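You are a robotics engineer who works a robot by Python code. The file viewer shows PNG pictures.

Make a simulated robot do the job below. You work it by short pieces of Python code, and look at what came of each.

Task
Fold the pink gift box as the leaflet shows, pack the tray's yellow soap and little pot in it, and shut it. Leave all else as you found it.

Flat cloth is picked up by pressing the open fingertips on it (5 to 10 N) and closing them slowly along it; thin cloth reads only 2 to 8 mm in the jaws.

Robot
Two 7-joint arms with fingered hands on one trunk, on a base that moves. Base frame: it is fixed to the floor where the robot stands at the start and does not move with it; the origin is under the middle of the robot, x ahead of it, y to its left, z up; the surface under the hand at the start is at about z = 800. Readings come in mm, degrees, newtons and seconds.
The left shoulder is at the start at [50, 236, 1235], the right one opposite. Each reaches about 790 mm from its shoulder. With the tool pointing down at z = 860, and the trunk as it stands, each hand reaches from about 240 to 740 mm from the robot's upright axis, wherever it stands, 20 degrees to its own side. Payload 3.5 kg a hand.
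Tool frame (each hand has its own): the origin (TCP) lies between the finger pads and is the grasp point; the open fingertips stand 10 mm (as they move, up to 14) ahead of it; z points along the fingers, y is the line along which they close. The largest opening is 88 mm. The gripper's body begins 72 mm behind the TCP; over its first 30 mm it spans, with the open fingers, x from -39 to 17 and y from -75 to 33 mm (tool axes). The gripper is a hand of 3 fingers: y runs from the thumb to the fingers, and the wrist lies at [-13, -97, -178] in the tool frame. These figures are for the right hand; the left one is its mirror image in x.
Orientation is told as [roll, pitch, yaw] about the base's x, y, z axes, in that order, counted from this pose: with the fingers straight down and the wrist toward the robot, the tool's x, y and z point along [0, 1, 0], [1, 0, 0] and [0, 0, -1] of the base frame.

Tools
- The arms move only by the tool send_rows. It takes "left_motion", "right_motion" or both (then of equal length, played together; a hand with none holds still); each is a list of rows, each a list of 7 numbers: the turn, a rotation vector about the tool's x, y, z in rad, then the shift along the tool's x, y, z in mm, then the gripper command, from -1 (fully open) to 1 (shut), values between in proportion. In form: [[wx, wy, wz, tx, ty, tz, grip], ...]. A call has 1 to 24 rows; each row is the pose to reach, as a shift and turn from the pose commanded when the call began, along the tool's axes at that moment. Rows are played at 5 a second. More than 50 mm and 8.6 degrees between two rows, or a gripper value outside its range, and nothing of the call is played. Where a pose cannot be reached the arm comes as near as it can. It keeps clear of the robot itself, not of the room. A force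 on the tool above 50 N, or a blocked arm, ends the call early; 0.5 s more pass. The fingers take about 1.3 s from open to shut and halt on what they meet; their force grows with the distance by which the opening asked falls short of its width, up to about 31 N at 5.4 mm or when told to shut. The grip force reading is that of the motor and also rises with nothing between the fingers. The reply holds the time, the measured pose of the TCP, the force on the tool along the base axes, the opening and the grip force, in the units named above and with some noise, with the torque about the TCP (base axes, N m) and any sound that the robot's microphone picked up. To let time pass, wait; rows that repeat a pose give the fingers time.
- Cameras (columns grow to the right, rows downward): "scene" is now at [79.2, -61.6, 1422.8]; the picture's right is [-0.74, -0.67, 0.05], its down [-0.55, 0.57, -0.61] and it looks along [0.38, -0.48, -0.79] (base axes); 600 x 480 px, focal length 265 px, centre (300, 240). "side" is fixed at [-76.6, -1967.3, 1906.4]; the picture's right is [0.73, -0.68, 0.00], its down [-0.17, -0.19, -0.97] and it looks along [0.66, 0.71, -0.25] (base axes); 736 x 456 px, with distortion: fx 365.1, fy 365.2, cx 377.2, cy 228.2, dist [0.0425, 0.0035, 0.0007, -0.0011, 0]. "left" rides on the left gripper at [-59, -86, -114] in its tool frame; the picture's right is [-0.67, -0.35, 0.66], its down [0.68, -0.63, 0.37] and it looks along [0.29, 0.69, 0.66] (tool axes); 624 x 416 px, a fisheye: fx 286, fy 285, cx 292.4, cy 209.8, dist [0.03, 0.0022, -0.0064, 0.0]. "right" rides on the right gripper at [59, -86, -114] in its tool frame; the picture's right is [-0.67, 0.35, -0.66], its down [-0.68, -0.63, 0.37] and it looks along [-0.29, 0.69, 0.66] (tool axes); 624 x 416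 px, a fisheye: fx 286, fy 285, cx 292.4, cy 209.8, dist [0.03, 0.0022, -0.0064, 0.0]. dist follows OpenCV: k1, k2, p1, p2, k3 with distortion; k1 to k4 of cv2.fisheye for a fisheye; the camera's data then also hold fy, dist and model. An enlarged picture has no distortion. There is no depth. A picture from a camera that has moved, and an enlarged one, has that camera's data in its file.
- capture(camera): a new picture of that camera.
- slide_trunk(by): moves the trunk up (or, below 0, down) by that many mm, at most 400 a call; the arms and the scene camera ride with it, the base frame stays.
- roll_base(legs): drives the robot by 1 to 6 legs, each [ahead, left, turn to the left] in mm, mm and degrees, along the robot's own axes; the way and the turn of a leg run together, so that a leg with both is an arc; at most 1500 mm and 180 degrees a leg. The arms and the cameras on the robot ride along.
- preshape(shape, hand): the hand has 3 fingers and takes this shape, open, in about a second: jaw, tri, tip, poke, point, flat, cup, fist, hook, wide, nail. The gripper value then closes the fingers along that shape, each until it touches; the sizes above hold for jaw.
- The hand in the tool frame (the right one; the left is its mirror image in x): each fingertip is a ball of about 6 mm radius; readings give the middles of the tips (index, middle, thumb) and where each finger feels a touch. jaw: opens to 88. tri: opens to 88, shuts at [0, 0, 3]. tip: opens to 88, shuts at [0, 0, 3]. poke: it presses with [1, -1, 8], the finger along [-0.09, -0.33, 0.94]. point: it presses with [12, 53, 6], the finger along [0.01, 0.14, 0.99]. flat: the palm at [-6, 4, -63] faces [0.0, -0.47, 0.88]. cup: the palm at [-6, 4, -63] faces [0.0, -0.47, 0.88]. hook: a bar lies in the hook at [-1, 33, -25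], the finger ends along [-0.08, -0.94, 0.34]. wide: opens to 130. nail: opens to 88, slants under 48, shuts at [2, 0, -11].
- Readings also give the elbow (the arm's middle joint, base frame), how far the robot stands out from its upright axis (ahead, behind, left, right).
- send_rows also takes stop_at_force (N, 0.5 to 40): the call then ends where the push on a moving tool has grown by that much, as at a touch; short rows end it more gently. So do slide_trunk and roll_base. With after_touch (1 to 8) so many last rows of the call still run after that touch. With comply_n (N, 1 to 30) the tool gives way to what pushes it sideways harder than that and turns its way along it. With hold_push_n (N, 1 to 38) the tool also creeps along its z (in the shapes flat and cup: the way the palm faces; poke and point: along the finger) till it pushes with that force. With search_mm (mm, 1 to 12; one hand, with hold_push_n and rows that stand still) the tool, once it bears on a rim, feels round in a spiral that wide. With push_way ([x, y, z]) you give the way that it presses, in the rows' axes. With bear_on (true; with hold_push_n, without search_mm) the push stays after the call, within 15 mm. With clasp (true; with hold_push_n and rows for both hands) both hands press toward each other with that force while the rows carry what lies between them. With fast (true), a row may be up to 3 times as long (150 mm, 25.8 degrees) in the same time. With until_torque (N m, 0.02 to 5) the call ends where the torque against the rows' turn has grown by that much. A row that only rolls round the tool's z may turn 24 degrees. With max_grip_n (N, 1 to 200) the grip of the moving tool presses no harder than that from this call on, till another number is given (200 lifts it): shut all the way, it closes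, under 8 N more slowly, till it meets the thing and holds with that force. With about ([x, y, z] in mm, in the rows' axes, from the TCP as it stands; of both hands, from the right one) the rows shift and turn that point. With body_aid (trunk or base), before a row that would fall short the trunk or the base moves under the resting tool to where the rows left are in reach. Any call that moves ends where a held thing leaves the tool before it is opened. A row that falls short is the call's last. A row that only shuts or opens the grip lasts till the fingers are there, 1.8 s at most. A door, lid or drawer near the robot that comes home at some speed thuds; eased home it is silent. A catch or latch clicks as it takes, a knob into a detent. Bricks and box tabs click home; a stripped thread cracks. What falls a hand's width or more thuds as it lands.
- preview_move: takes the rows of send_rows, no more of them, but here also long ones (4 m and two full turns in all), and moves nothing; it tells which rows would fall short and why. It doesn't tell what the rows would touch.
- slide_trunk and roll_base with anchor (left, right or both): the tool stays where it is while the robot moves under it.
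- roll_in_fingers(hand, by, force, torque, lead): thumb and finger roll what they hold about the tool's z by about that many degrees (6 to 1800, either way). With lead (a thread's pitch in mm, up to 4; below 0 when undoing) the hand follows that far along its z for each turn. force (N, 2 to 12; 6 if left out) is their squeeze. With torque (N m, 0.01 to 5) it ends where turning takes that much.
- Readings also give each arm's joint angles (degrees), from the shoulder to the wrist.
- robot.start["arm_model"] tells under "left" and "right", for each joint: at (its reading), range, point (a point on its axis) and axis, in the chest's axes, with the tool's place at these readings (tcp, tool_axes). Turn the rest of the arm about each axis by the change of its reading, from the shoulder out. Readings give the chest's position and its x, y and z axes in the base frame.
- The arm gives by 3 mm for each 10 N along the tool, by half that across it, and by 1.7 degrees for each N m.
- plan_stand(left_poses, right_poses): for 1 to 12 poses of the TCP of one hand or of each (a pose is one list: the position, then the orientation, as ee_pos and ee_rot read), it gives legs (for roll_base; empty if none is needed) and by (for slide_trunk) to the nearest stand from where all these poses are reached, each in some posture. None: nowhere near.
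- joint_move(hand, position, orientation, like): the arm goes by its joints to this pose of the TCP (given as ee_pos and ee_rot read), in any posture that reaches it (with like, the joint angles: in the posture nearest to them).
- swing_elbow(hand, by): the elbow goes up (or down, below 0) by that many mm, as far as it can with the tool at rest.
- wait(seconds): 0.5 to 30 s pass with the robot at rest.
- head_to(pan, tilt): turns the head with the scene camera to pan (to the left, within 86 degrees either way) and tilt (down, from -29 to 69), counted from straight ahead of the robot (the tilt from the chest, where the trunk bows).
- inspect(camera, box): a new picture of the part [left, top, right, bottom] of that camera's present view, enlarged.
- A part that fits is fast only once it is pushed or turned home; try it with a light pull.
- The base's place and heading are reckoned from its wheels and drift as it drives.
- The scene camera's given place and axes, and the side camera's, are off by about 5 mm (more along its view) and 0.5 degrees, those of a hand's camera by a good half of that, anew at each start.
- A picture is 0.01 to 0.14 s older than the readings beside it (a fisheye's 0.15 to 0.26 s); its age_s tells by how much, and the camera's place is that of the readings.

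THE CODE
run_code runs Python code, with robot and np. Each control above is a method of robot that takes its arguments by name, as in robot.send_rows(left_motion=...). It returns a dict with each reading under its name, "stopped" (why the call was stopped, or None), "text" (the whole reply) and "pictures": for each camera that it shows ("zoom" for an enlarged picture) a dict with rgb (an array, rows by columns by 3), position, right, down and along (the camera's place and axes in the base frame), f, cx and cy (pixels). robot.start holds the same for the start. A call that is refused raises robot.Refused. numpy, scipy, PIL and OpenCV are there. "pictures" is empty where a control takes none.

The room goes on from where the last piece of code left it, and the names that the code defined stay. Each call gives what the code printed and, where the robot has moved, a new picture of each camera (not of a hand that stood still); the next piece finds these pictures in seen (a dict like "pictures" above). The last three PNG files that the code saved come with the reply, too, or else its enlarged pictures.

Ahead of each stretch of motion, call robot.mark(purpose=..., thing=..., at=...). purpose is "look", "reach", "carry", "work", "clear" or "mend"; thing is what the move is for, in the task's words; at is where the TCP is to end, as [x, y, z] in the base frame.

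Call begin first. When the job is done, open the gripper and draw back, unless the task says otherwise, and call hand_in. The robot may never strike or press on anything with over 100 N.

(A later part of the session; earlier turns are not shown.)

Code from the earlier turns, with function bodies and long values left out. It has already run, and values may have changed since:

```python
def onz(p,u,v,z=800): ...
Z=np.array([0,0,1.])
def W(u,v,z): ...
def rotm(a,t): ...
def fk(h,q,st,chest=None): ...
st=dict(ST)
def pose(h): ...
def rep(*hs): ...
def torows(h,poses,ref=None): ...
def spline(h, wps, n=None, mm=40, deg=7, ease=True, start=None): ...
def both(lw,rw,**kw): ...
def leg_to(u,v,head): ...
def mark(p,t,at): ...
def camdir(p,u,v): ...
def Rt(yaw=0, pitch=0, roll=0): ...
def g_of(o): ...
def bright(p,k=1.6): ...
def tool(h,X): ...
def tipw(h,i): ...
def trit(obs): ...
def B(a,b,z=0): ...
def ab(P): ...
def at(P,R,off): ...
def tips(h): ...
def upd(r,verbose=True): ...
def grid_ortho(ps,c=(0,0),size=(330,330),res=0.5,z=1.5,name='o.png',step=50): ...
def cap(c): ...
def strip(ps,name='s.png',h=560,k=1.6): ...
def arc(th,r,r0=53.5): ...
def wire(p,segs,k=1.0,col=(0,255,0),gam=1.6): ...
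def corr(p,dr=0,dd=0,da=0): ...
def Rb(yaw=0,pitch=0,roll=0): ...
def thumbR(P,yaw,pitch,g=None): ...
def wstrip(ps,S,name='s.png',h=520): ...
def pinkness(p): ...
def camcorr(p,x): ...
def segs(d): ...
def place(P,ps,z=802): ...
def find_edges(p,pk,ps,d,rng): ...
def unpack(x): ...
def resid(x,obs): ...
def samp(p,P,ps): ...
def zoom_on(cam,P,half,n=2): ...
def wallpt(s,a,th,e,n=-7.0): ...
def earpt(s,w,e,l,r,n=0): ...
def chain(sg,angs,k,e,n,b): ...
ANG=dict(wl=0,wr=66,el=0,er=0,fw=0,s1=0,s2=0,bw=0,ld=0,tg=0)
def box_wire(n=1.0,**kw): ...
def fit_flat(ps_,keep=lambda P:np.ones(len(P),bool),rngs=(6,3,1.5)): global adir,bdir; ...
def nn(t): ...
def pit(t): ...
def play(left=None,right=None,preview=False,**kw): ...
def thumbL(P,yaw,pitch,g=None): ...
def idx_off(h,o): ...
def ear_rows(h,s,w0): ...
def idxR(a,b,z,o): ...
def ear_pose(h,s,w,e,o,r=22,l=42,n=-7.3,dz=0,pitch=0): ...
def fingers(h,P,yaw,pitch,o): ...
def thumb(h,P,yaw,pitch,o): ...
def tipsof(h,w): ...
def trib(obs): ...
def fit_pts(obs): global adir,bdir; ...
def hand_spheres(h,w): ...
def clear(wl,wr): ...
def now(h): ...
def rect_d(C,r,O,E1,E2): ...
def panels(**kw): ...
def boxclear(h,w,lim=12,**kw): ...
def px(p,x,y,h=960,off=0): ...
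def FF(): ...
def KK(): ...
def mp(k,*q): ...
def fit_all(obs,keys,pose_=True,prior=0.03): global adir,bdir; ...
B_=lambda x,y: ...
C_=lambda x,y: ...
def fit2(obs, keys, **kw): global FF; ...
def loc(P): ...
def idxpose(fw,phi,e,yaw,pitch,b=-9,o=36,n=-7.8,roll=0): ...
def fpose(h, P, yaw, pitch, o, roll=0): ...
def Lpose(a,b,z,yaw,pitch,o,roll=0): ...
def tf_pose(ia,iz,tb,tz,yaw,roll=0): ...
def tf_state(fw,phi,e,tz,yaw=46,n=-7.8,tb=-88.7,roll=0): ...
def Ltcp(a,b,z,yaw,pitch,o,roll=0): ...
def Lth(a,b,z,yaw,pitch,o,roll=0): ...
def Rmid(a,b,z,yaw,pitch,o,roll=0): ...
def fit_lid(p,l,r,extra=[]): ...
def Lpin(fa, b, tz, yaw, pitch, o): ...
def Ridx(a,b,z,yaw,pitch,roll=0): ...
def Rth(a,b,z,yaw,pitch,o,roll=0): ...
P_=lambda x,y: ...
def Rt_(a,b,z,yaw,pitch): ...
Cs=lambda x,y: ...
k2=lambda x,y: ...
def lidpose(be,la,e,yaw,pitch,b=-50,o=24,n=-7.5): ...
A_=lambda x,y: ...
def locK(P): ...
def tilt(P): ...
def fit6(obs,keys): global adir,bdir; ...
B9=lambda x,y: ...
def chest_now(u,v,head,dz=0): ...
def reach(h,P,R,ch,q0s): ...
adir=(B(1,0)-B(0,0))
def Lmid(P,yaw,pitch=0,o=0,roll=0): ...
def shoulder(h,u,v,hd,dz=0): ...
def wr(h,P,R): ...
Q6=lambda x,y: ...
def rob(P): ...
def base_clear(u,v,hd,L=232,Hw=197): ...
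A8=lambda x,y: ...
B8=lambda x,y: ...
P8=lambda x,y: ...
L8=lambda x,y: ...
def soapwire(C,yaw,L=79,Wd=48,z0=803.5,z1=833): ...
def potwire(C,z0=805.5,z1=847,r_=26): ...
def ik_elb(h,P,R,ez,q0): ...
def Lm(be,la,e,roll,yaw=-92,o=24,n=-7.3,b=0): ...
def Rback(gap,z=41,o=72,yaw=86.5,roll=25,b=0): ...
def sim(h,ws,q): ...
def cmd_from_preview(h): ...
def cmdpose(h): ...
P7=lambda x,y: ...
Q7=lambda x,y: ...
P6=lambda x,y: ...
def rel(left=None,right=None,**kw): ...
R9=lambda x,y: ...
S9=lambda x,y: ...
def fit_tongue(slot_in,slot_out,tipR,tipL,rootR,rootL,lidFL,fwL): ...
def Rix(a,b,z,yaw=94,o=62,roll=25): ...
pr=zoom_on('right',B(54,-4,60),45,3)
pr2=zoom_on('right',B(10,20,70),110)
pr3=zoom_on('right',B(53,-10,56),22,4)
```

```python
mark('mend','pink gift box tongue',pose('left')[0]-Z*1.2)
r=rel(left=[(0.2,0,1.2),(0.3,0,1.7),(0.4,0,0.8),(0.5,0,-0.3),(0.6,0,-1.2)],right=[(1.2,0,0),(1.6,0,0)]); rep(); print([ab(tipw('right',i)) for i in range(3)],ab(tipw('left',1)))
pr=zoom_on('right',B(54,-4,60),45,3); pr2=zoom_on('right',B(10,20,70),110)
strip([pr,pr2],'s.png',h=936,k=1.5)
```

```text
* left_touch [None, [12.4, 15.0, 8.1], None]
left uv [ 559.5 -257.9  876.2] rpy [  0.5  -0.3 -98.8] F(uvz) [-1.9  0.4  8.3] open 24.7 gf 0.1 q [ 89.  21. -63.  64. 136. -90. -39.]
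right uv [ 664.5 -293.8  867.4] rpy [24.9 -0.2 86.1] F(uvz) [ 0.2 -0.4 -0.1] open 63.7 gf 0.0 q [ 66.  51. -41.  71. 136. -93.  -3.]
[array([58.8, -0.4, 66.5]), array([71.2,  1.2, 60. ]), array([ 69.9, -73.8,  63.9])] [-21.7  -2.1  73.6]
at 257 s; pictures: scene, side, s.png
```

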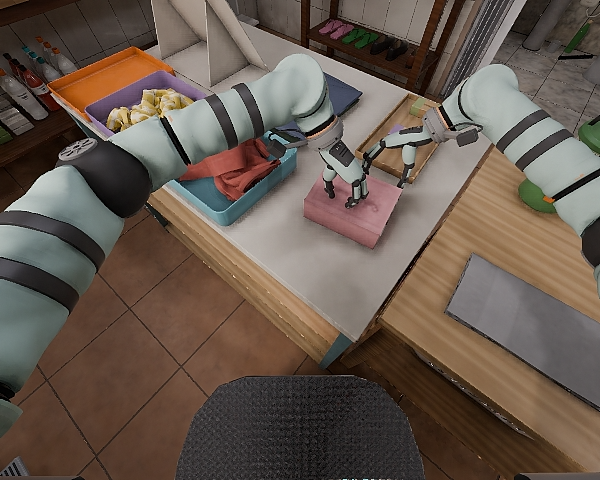

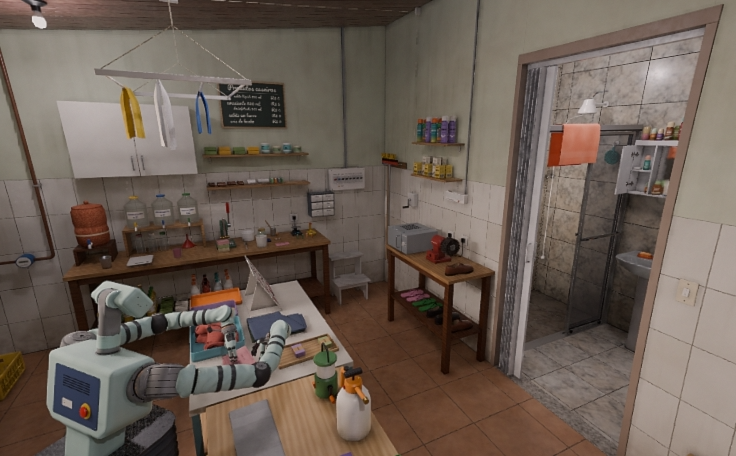

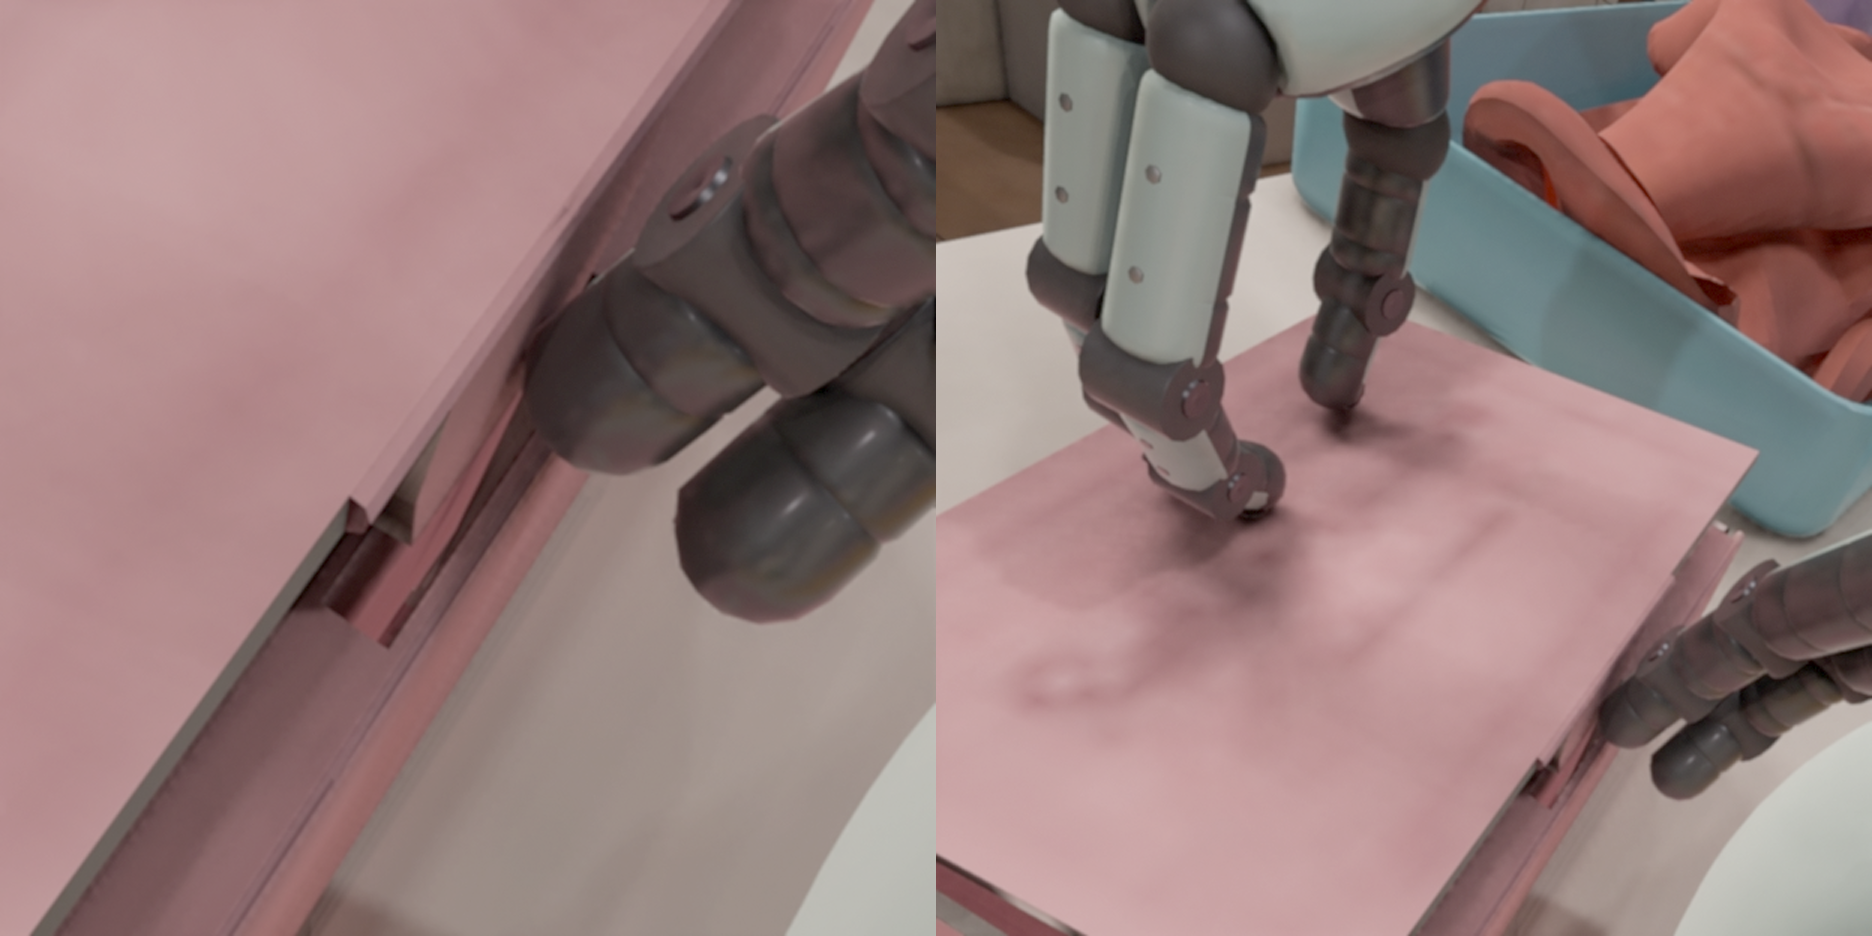

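```python
r=rel(left=[(-0.2,0,2.2),(-0.4,0,4.2)]); rep(); print([ab(tipw('right',i)) for i in range(3)],ab(tipw('left',1)),st['right_touch'])
pr=zoom_on('right',B(54,-4,60),45,3); pr2=zoom_on('right',B(10,20,70),110)
strip([pr,pr2],'s.png',h=936,k=1.5)
```

```text
* left_touch [None, [13.0, 19.7, 10.2], None]
left uv [ 560.6 -256.4  876.7] rpy [  0.3  -0.1 -98.7] F(uvz) [ 0.7 -0.4  2.4] open 25.2 gf 0.1 q [ 90.  21. -63.  65. 136. -90. -39.]
right uv [ 665.  -293.9  867.3] rpy [24.9 -0.2 86.1] F(uvz) [-0.   0.1 -0.2] open 63.7 gf 0.1 q [ 66.  51. -41.  72. 136. -93.  -3.]
[array([59.3, -0.5, 66.4]), array([71.7,  1. , 59.9]), array([ 70.4, -73.9,  63.8])] [-18.3  -3.9  71.1] None
at 258 s; pictures: scene, side, s.png
```

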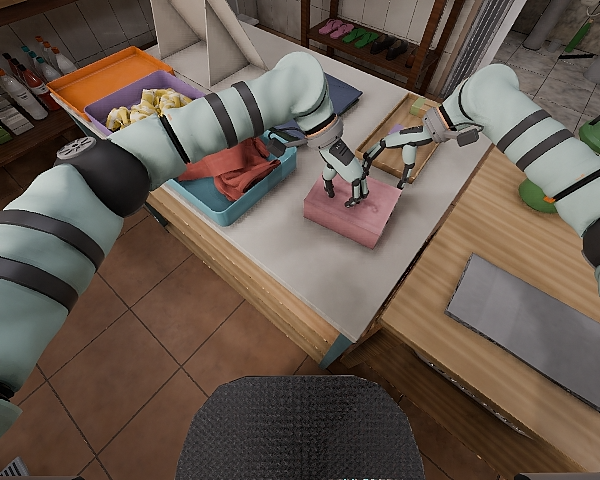

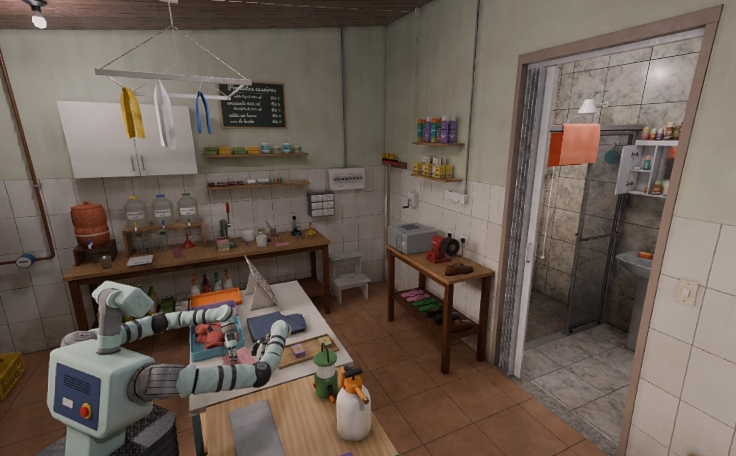

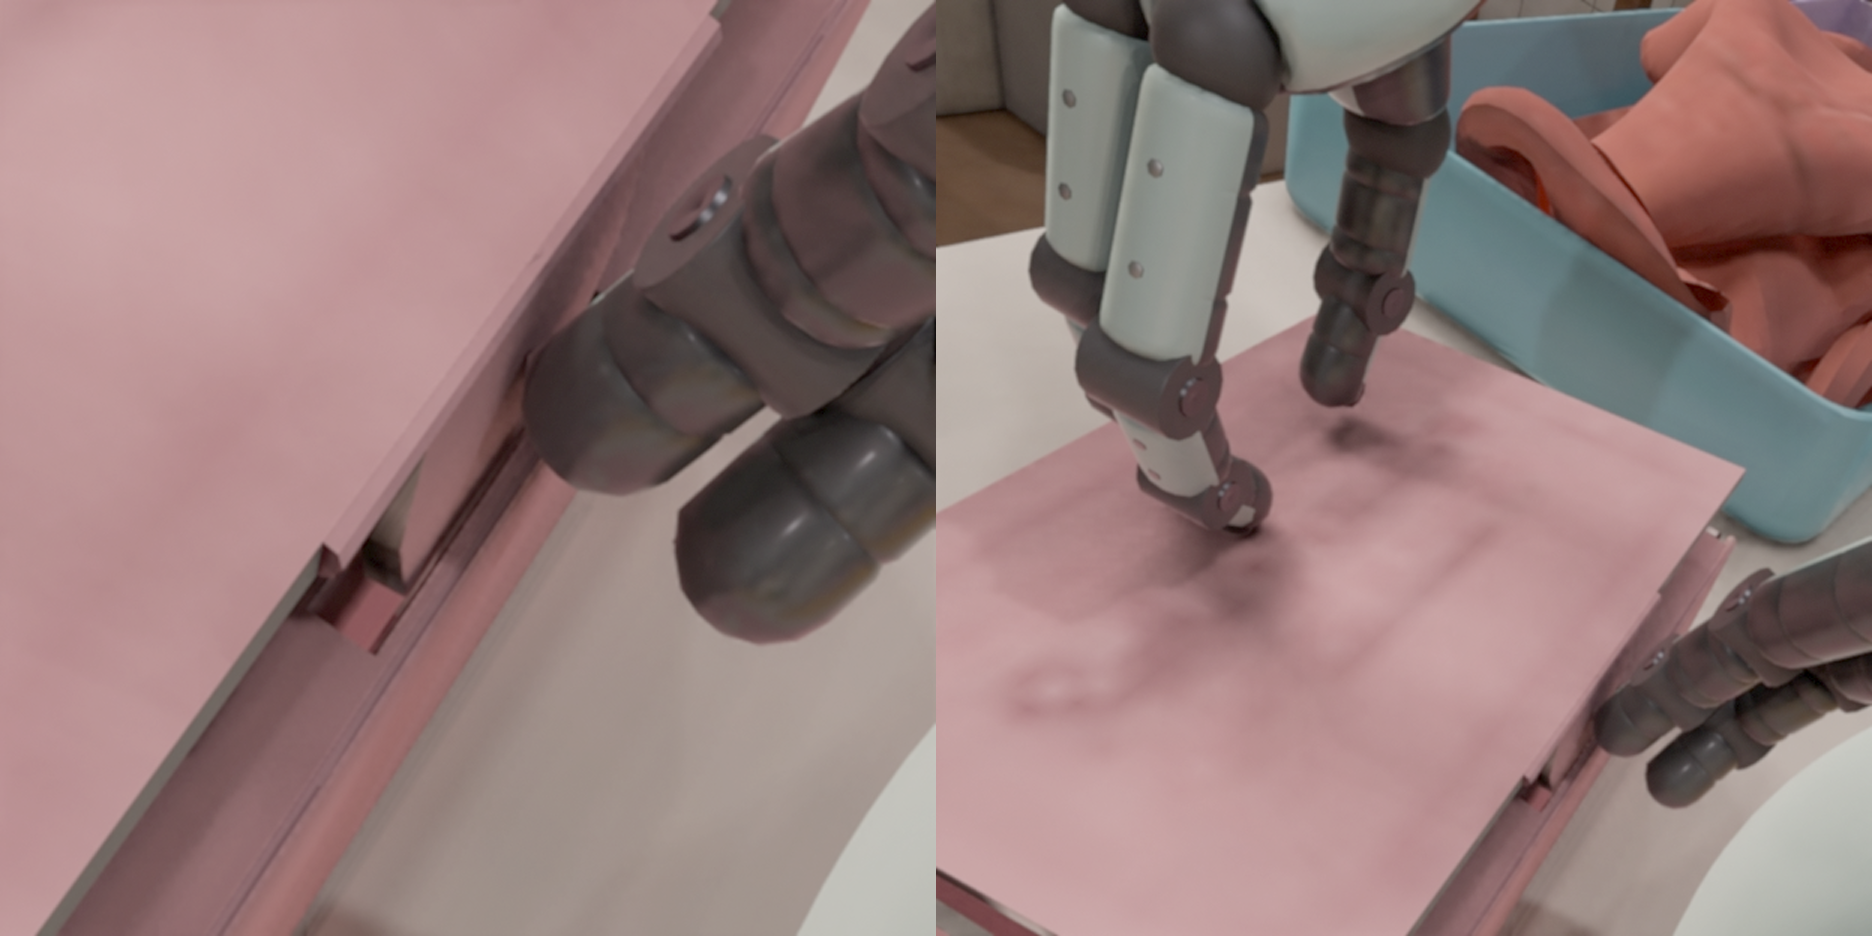

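```python
fit_tongue((316,617),(376,655),(404,596),None,(423,457),None,(1746,469),(1736,541)); print(st['left_fingertips'])
pr3=zoom_on('right',B(53,-12,56),20,4); pl=zoom_on('left',B(-55,80,45),50); strip([pr3,pl],'s.png',h=900,k=1.7)
print('cmd-meas',ab(B(0,0,0)+cmd_from_preview('right')),ab(B(0,0,0)+cmd_from_preview('left')))
```

```text
pose [ 592.1 -269.6    9.4] {'bw': 89.4, 'ld': 82.7, 'tg': 94.5}
[0.5 0.2 0.5 0.6 0.6 0.7]
phi 7.9 tip [53.4  0.  54.2] outer [54.7 -0.  54.3] inner [52.2 -0.  54.1] hinge [52.3 -0.  72.9]
left mid [-18.5  -2.5  71.1] (np.float64(40.4), np.float64(-8.0)) right [array([59. ,  0.5, 66.4]), array([71.5,  2. , 59.9]), array([ 69.8, -72.9,  63.8])]
[[-4.4, 18.3, 2.2], [10.6, 20.6, 5.2], [0.8, -18.7, 1.6]]
cmd-meas [0.3 0.9 0.1] [-2.3  0.3 -1.1]
at 258 s; pictures: scene, side, s.png
```

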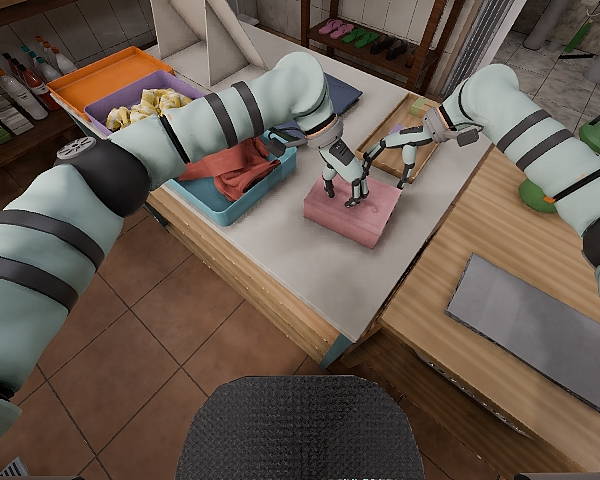

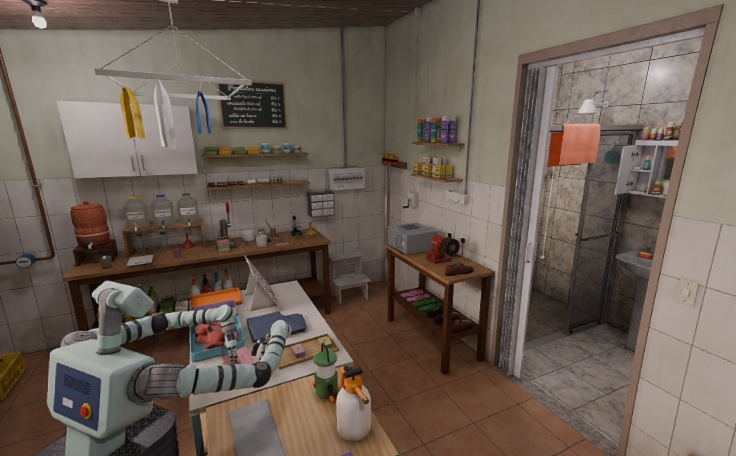

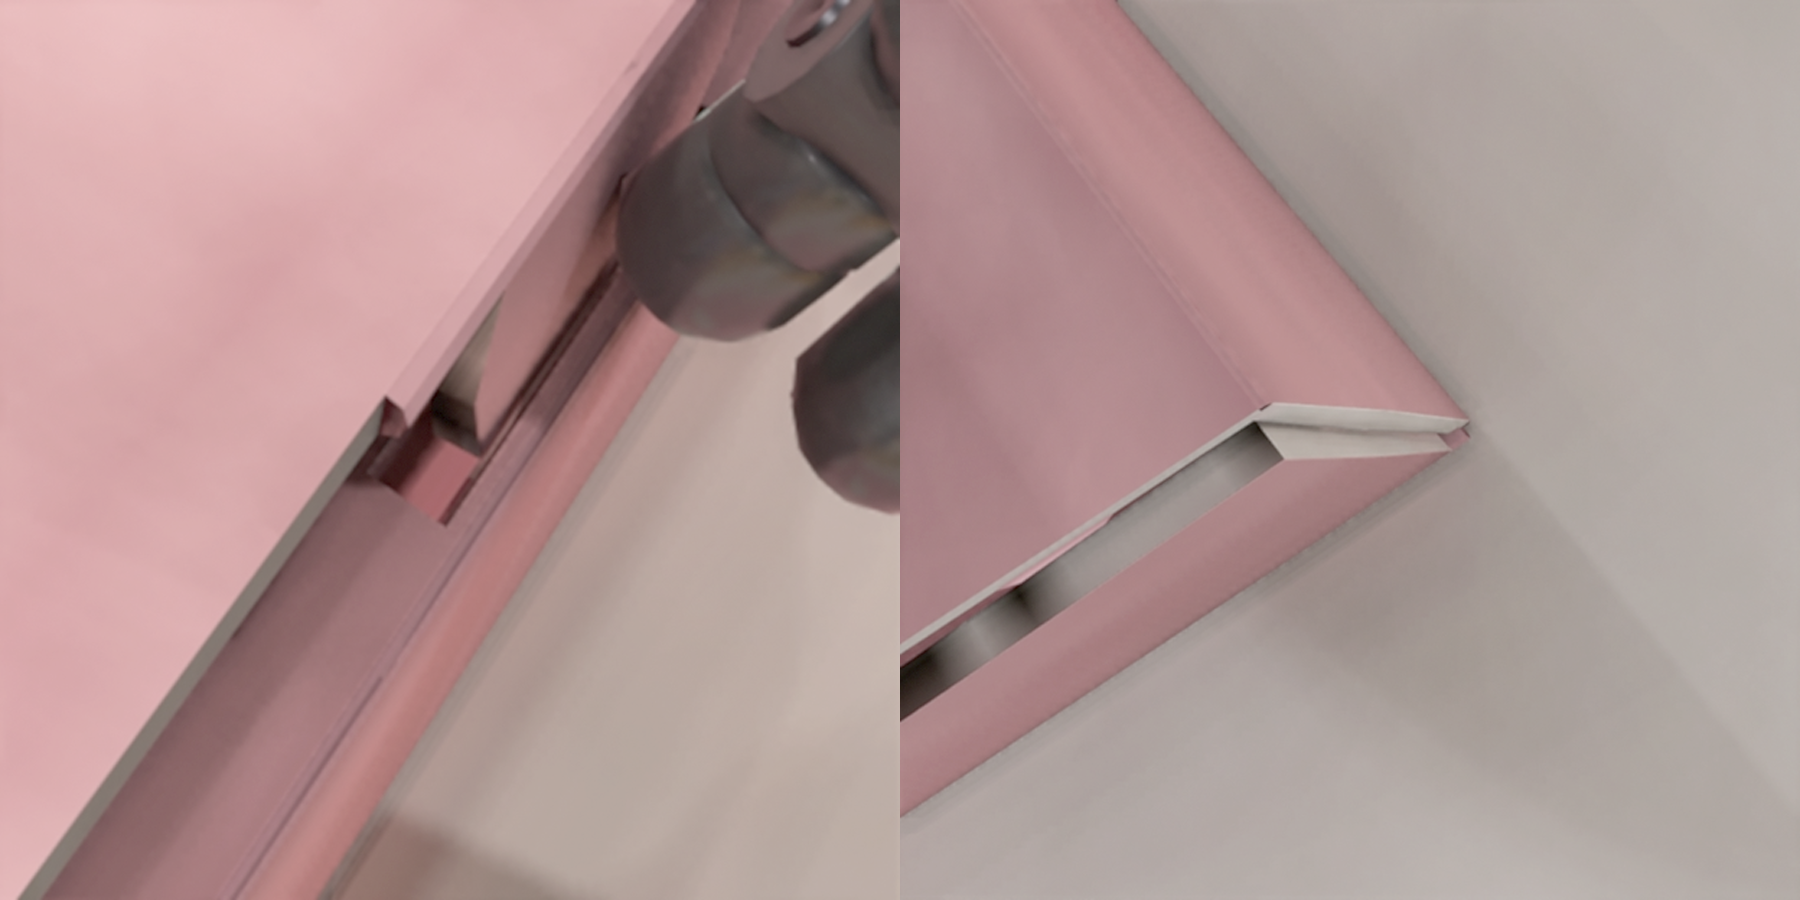

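```python
mark('work','pink gift box lid',pose('left')[0]-Z*7.5)
r=rel(left=[(0.3,0,-1.2),(0.6,0,-2.6),(0.9,0,-4.0),(1.1,0,-5.3),(1.2,0,-6.5),(1.3,0,-7.5)],right=[(1,0,0),(2.5,0,0.5),(4,0,4),(3,0,11),(-3,0,17),(-12,0,19)]); rep(); print([ab(tipw('right',i)) for i in range(3)],[ab(tipw('left',i)) for i in range(3)])
pr=zoom_on('right',B(54,-4,60),45,3); pr2=zoom_on('right',B(10,-20,60),140)
strip([pr,pr2],'s.png',h=936,k=1.5)
```

```text
* left_touch [None, [12.2, 15.1, 8.1], [-0.6, -20.9, 10.5]]
left uv [ 561.6 -257.3  871. ] rpy [  0.5  -0.1 -98.8] F(uvz) [ 0.2 -0.7  8. ] open 25.2 gf 0.1 q [ 89.  21. -63.  64. 136. -90. -40.]
right uv [ 653.2 -296.6  886.2] rpy [24.8 -0.2 86.1] F(uvz) [ 0.2 -0.   0. ] open 63.7 gf 0.1 q [ 66.  53. -41.  76. 137. -92.   1.]
[array([46.9, -0.3, 85.3]), array([59.4,  1.2, 78.8]), array([ 57.7, -73.7,  82.7])] [array([-32.8,  -1.2,  68.3]), array([-19.1,  -0. ,  67.4]), array([-27.1,  35.8,  68.9])]
at 260 s; pictures: scene, right, left, side, s.png
```

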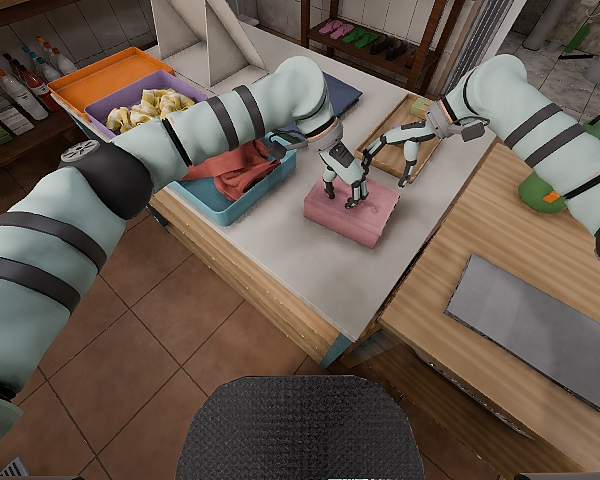

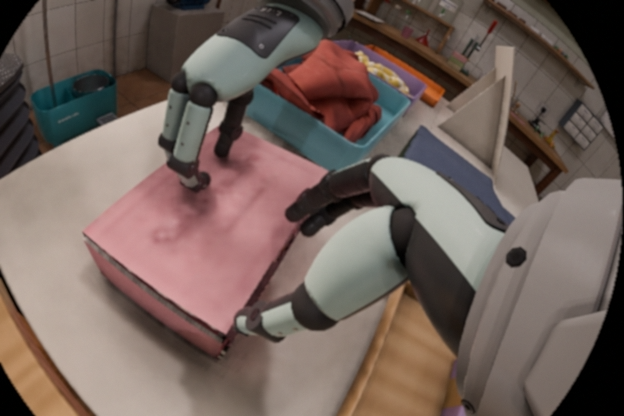

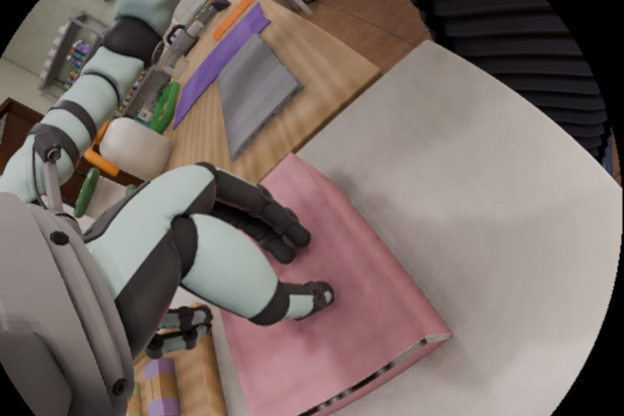

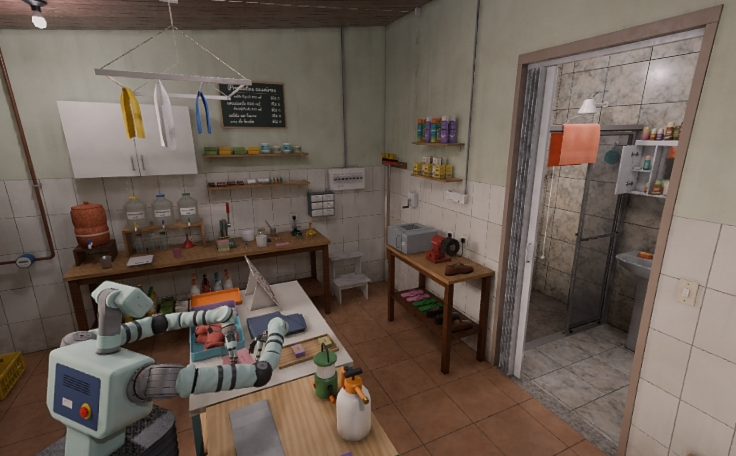

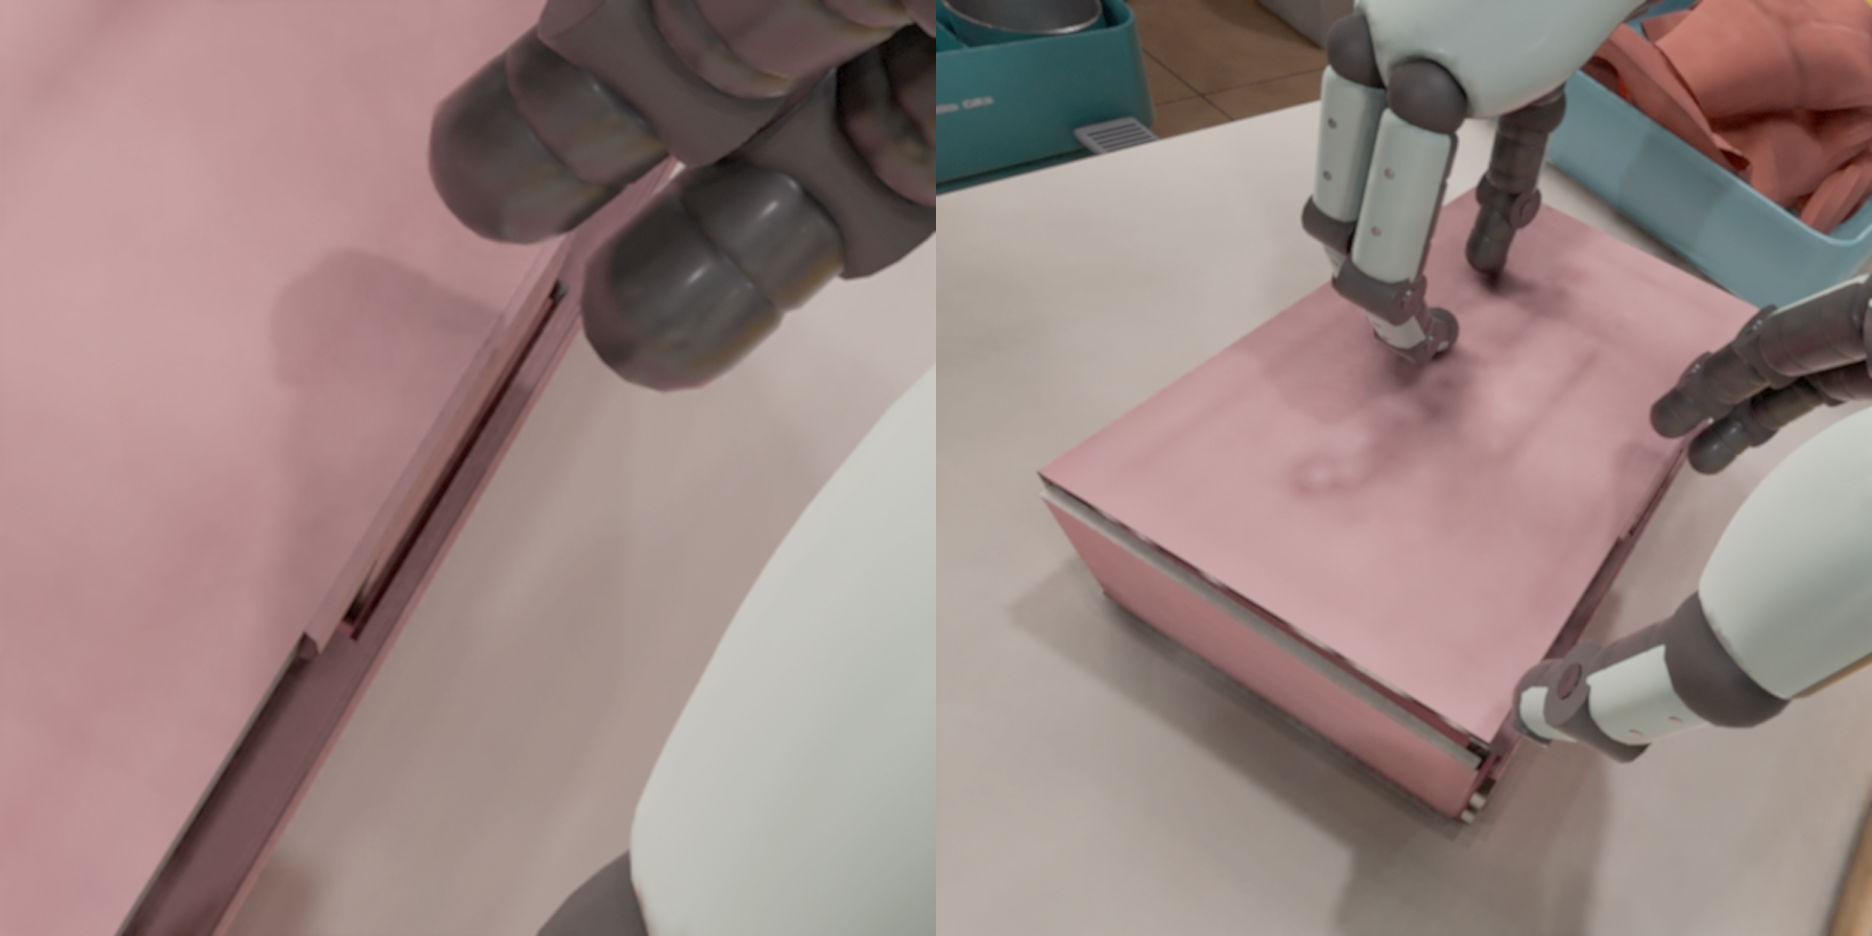

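```python
mark('work','pink gift box lid',pose('right')[0]-adir*12.5-Z*15)
r=rel(right=[(-8,0,-2),(-12.5,0,-6.5),(-12.5,0,-10),(-12.5,0,-13),(-12.5,0,-15.5),(-12.5,0,-18),(-12.5,0,-20)],stop_at_force=9); rep(); print([ab(tipw('right',i)) for i in range(3)],[ab(tipw('left',i)) for i in range(3)])
pr=zoom_on('right',B(54,-15,58),45,3); pr2=zoom_on('right',B(10,-40,55),140)
strip([pr,pr2],'s.png',h=936,k=1.5)
```

```text
STOPPED: stopped in row 7 (right hand): the force on the tool changed by as much as was asked; the commanded pose now lies on the row's line, as far along as the tool got
  * left_touch [None, [6.6, 18.7, 10.7], None]
  * right_touch [None, [-13.0, 37.4, 9.8], None]
left uv [ 562.4 -255.4  871.1] rpy [  0.3   0.2 -98.7] F(uvz) [ 0.4 -0.4  0.7] open 26.2 gf 0.1 q [ 89.  21. -63.  64. 136. -90. -40.]
right uv [ 643.2 -296.   872.4] rpy [25.  -0.8 86.3] F(uvz) [-0.9  0.1  3.3] open 63.5 gf 0.0 q [ 64.  53. -42.  79. 136. -89.  -0.]
[array([37.1,  1.9, 71.9]), array([50.6,  3.1, 65.3]), array([ 48.1, -71.4,  68.5])] [array([-31.6,   0.6,  68.3]), array([-18.3,  -0.2,  66.7]), array([-25.9,  37.6,  69.1])]
at 262 s; pictures: scene, right, side, s.png
```

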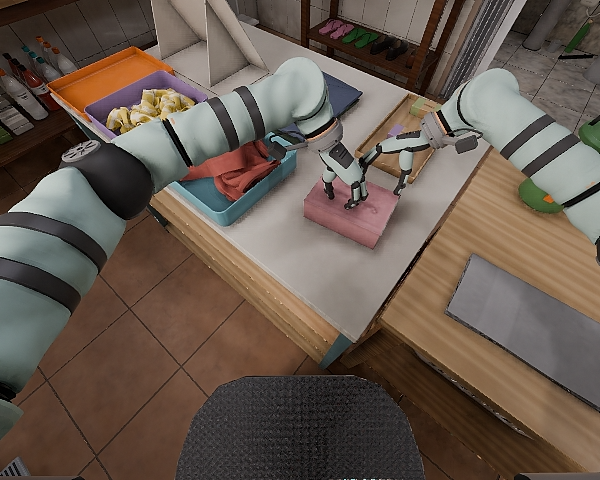

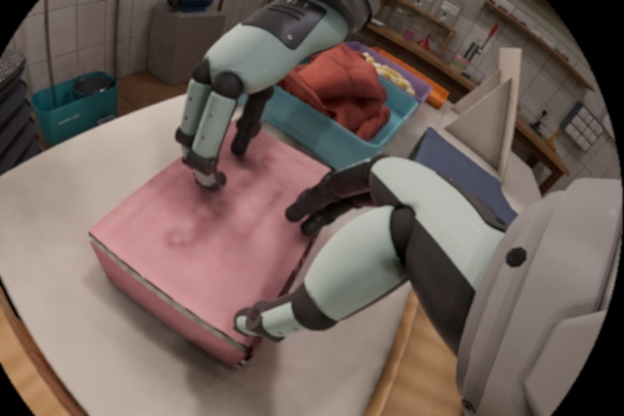

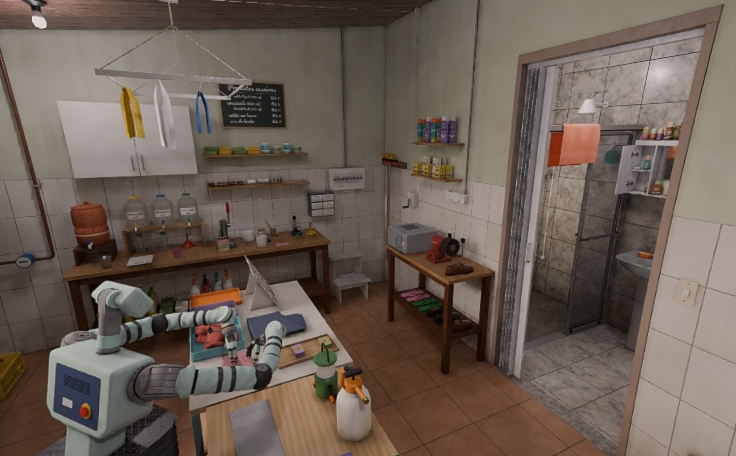

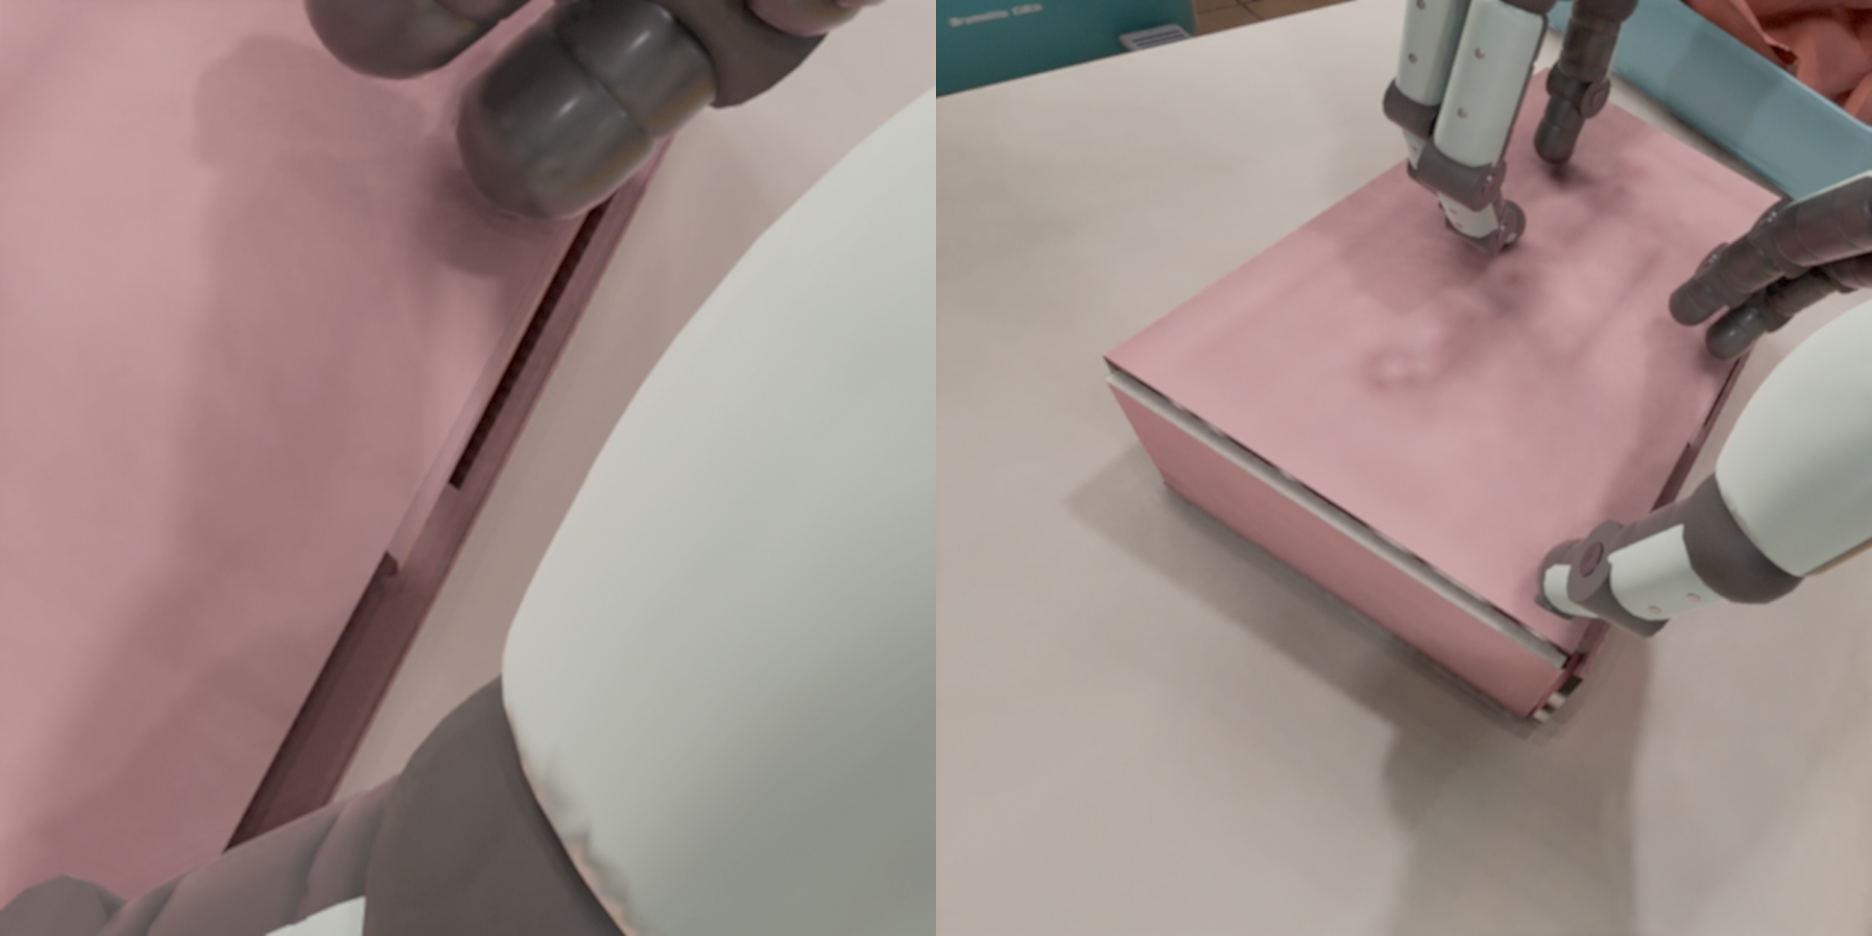

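```python
mark('clear','pink gift box',pose('right')[0]+Z*9)
r=rel(left=[(0,0,4),(0,0,12),(0,2,22),(0,5,30)],right=[(0,0,1),(0,0,3),(0,0,6),(0,0,9)]); rep(); print(st['left_touch'],st['right_touch'],[ab(tipw('right',i)) for i in range(3)])
pr=zoom_on('right',B(54,-15,58),45,3); pr2=zoom_on('right',B(10,-40,55),140)
strip([pr,pr2],'s.png',h=936,k=1.5)
```

```text
left uv [ 559.6 -250.   899.7] rpy [  0.3   0.2 -98.7] F(uvz) [ 0.6 -1.  -0.3] open 25.9 gf 0.1 q [ 92.  23. -62.  65. 138. -93. -37.]
right uv [ 641.8 -297.   882.2] rpy [24.9 -0.3 86.2] F(uvz) [ 0.2 -1.1 -0.3] open 63.6 gf 0.0 q [ 65.  54. -42.  80. 136. -89.   1.]
None None [array([35.5,  1.2, 81.4]), array([49.1,  2.3, 74.8]), array([ 46.5, -72.2,  78.7])]
at 264 s; pictures: scene, right, left, side, s.png
```

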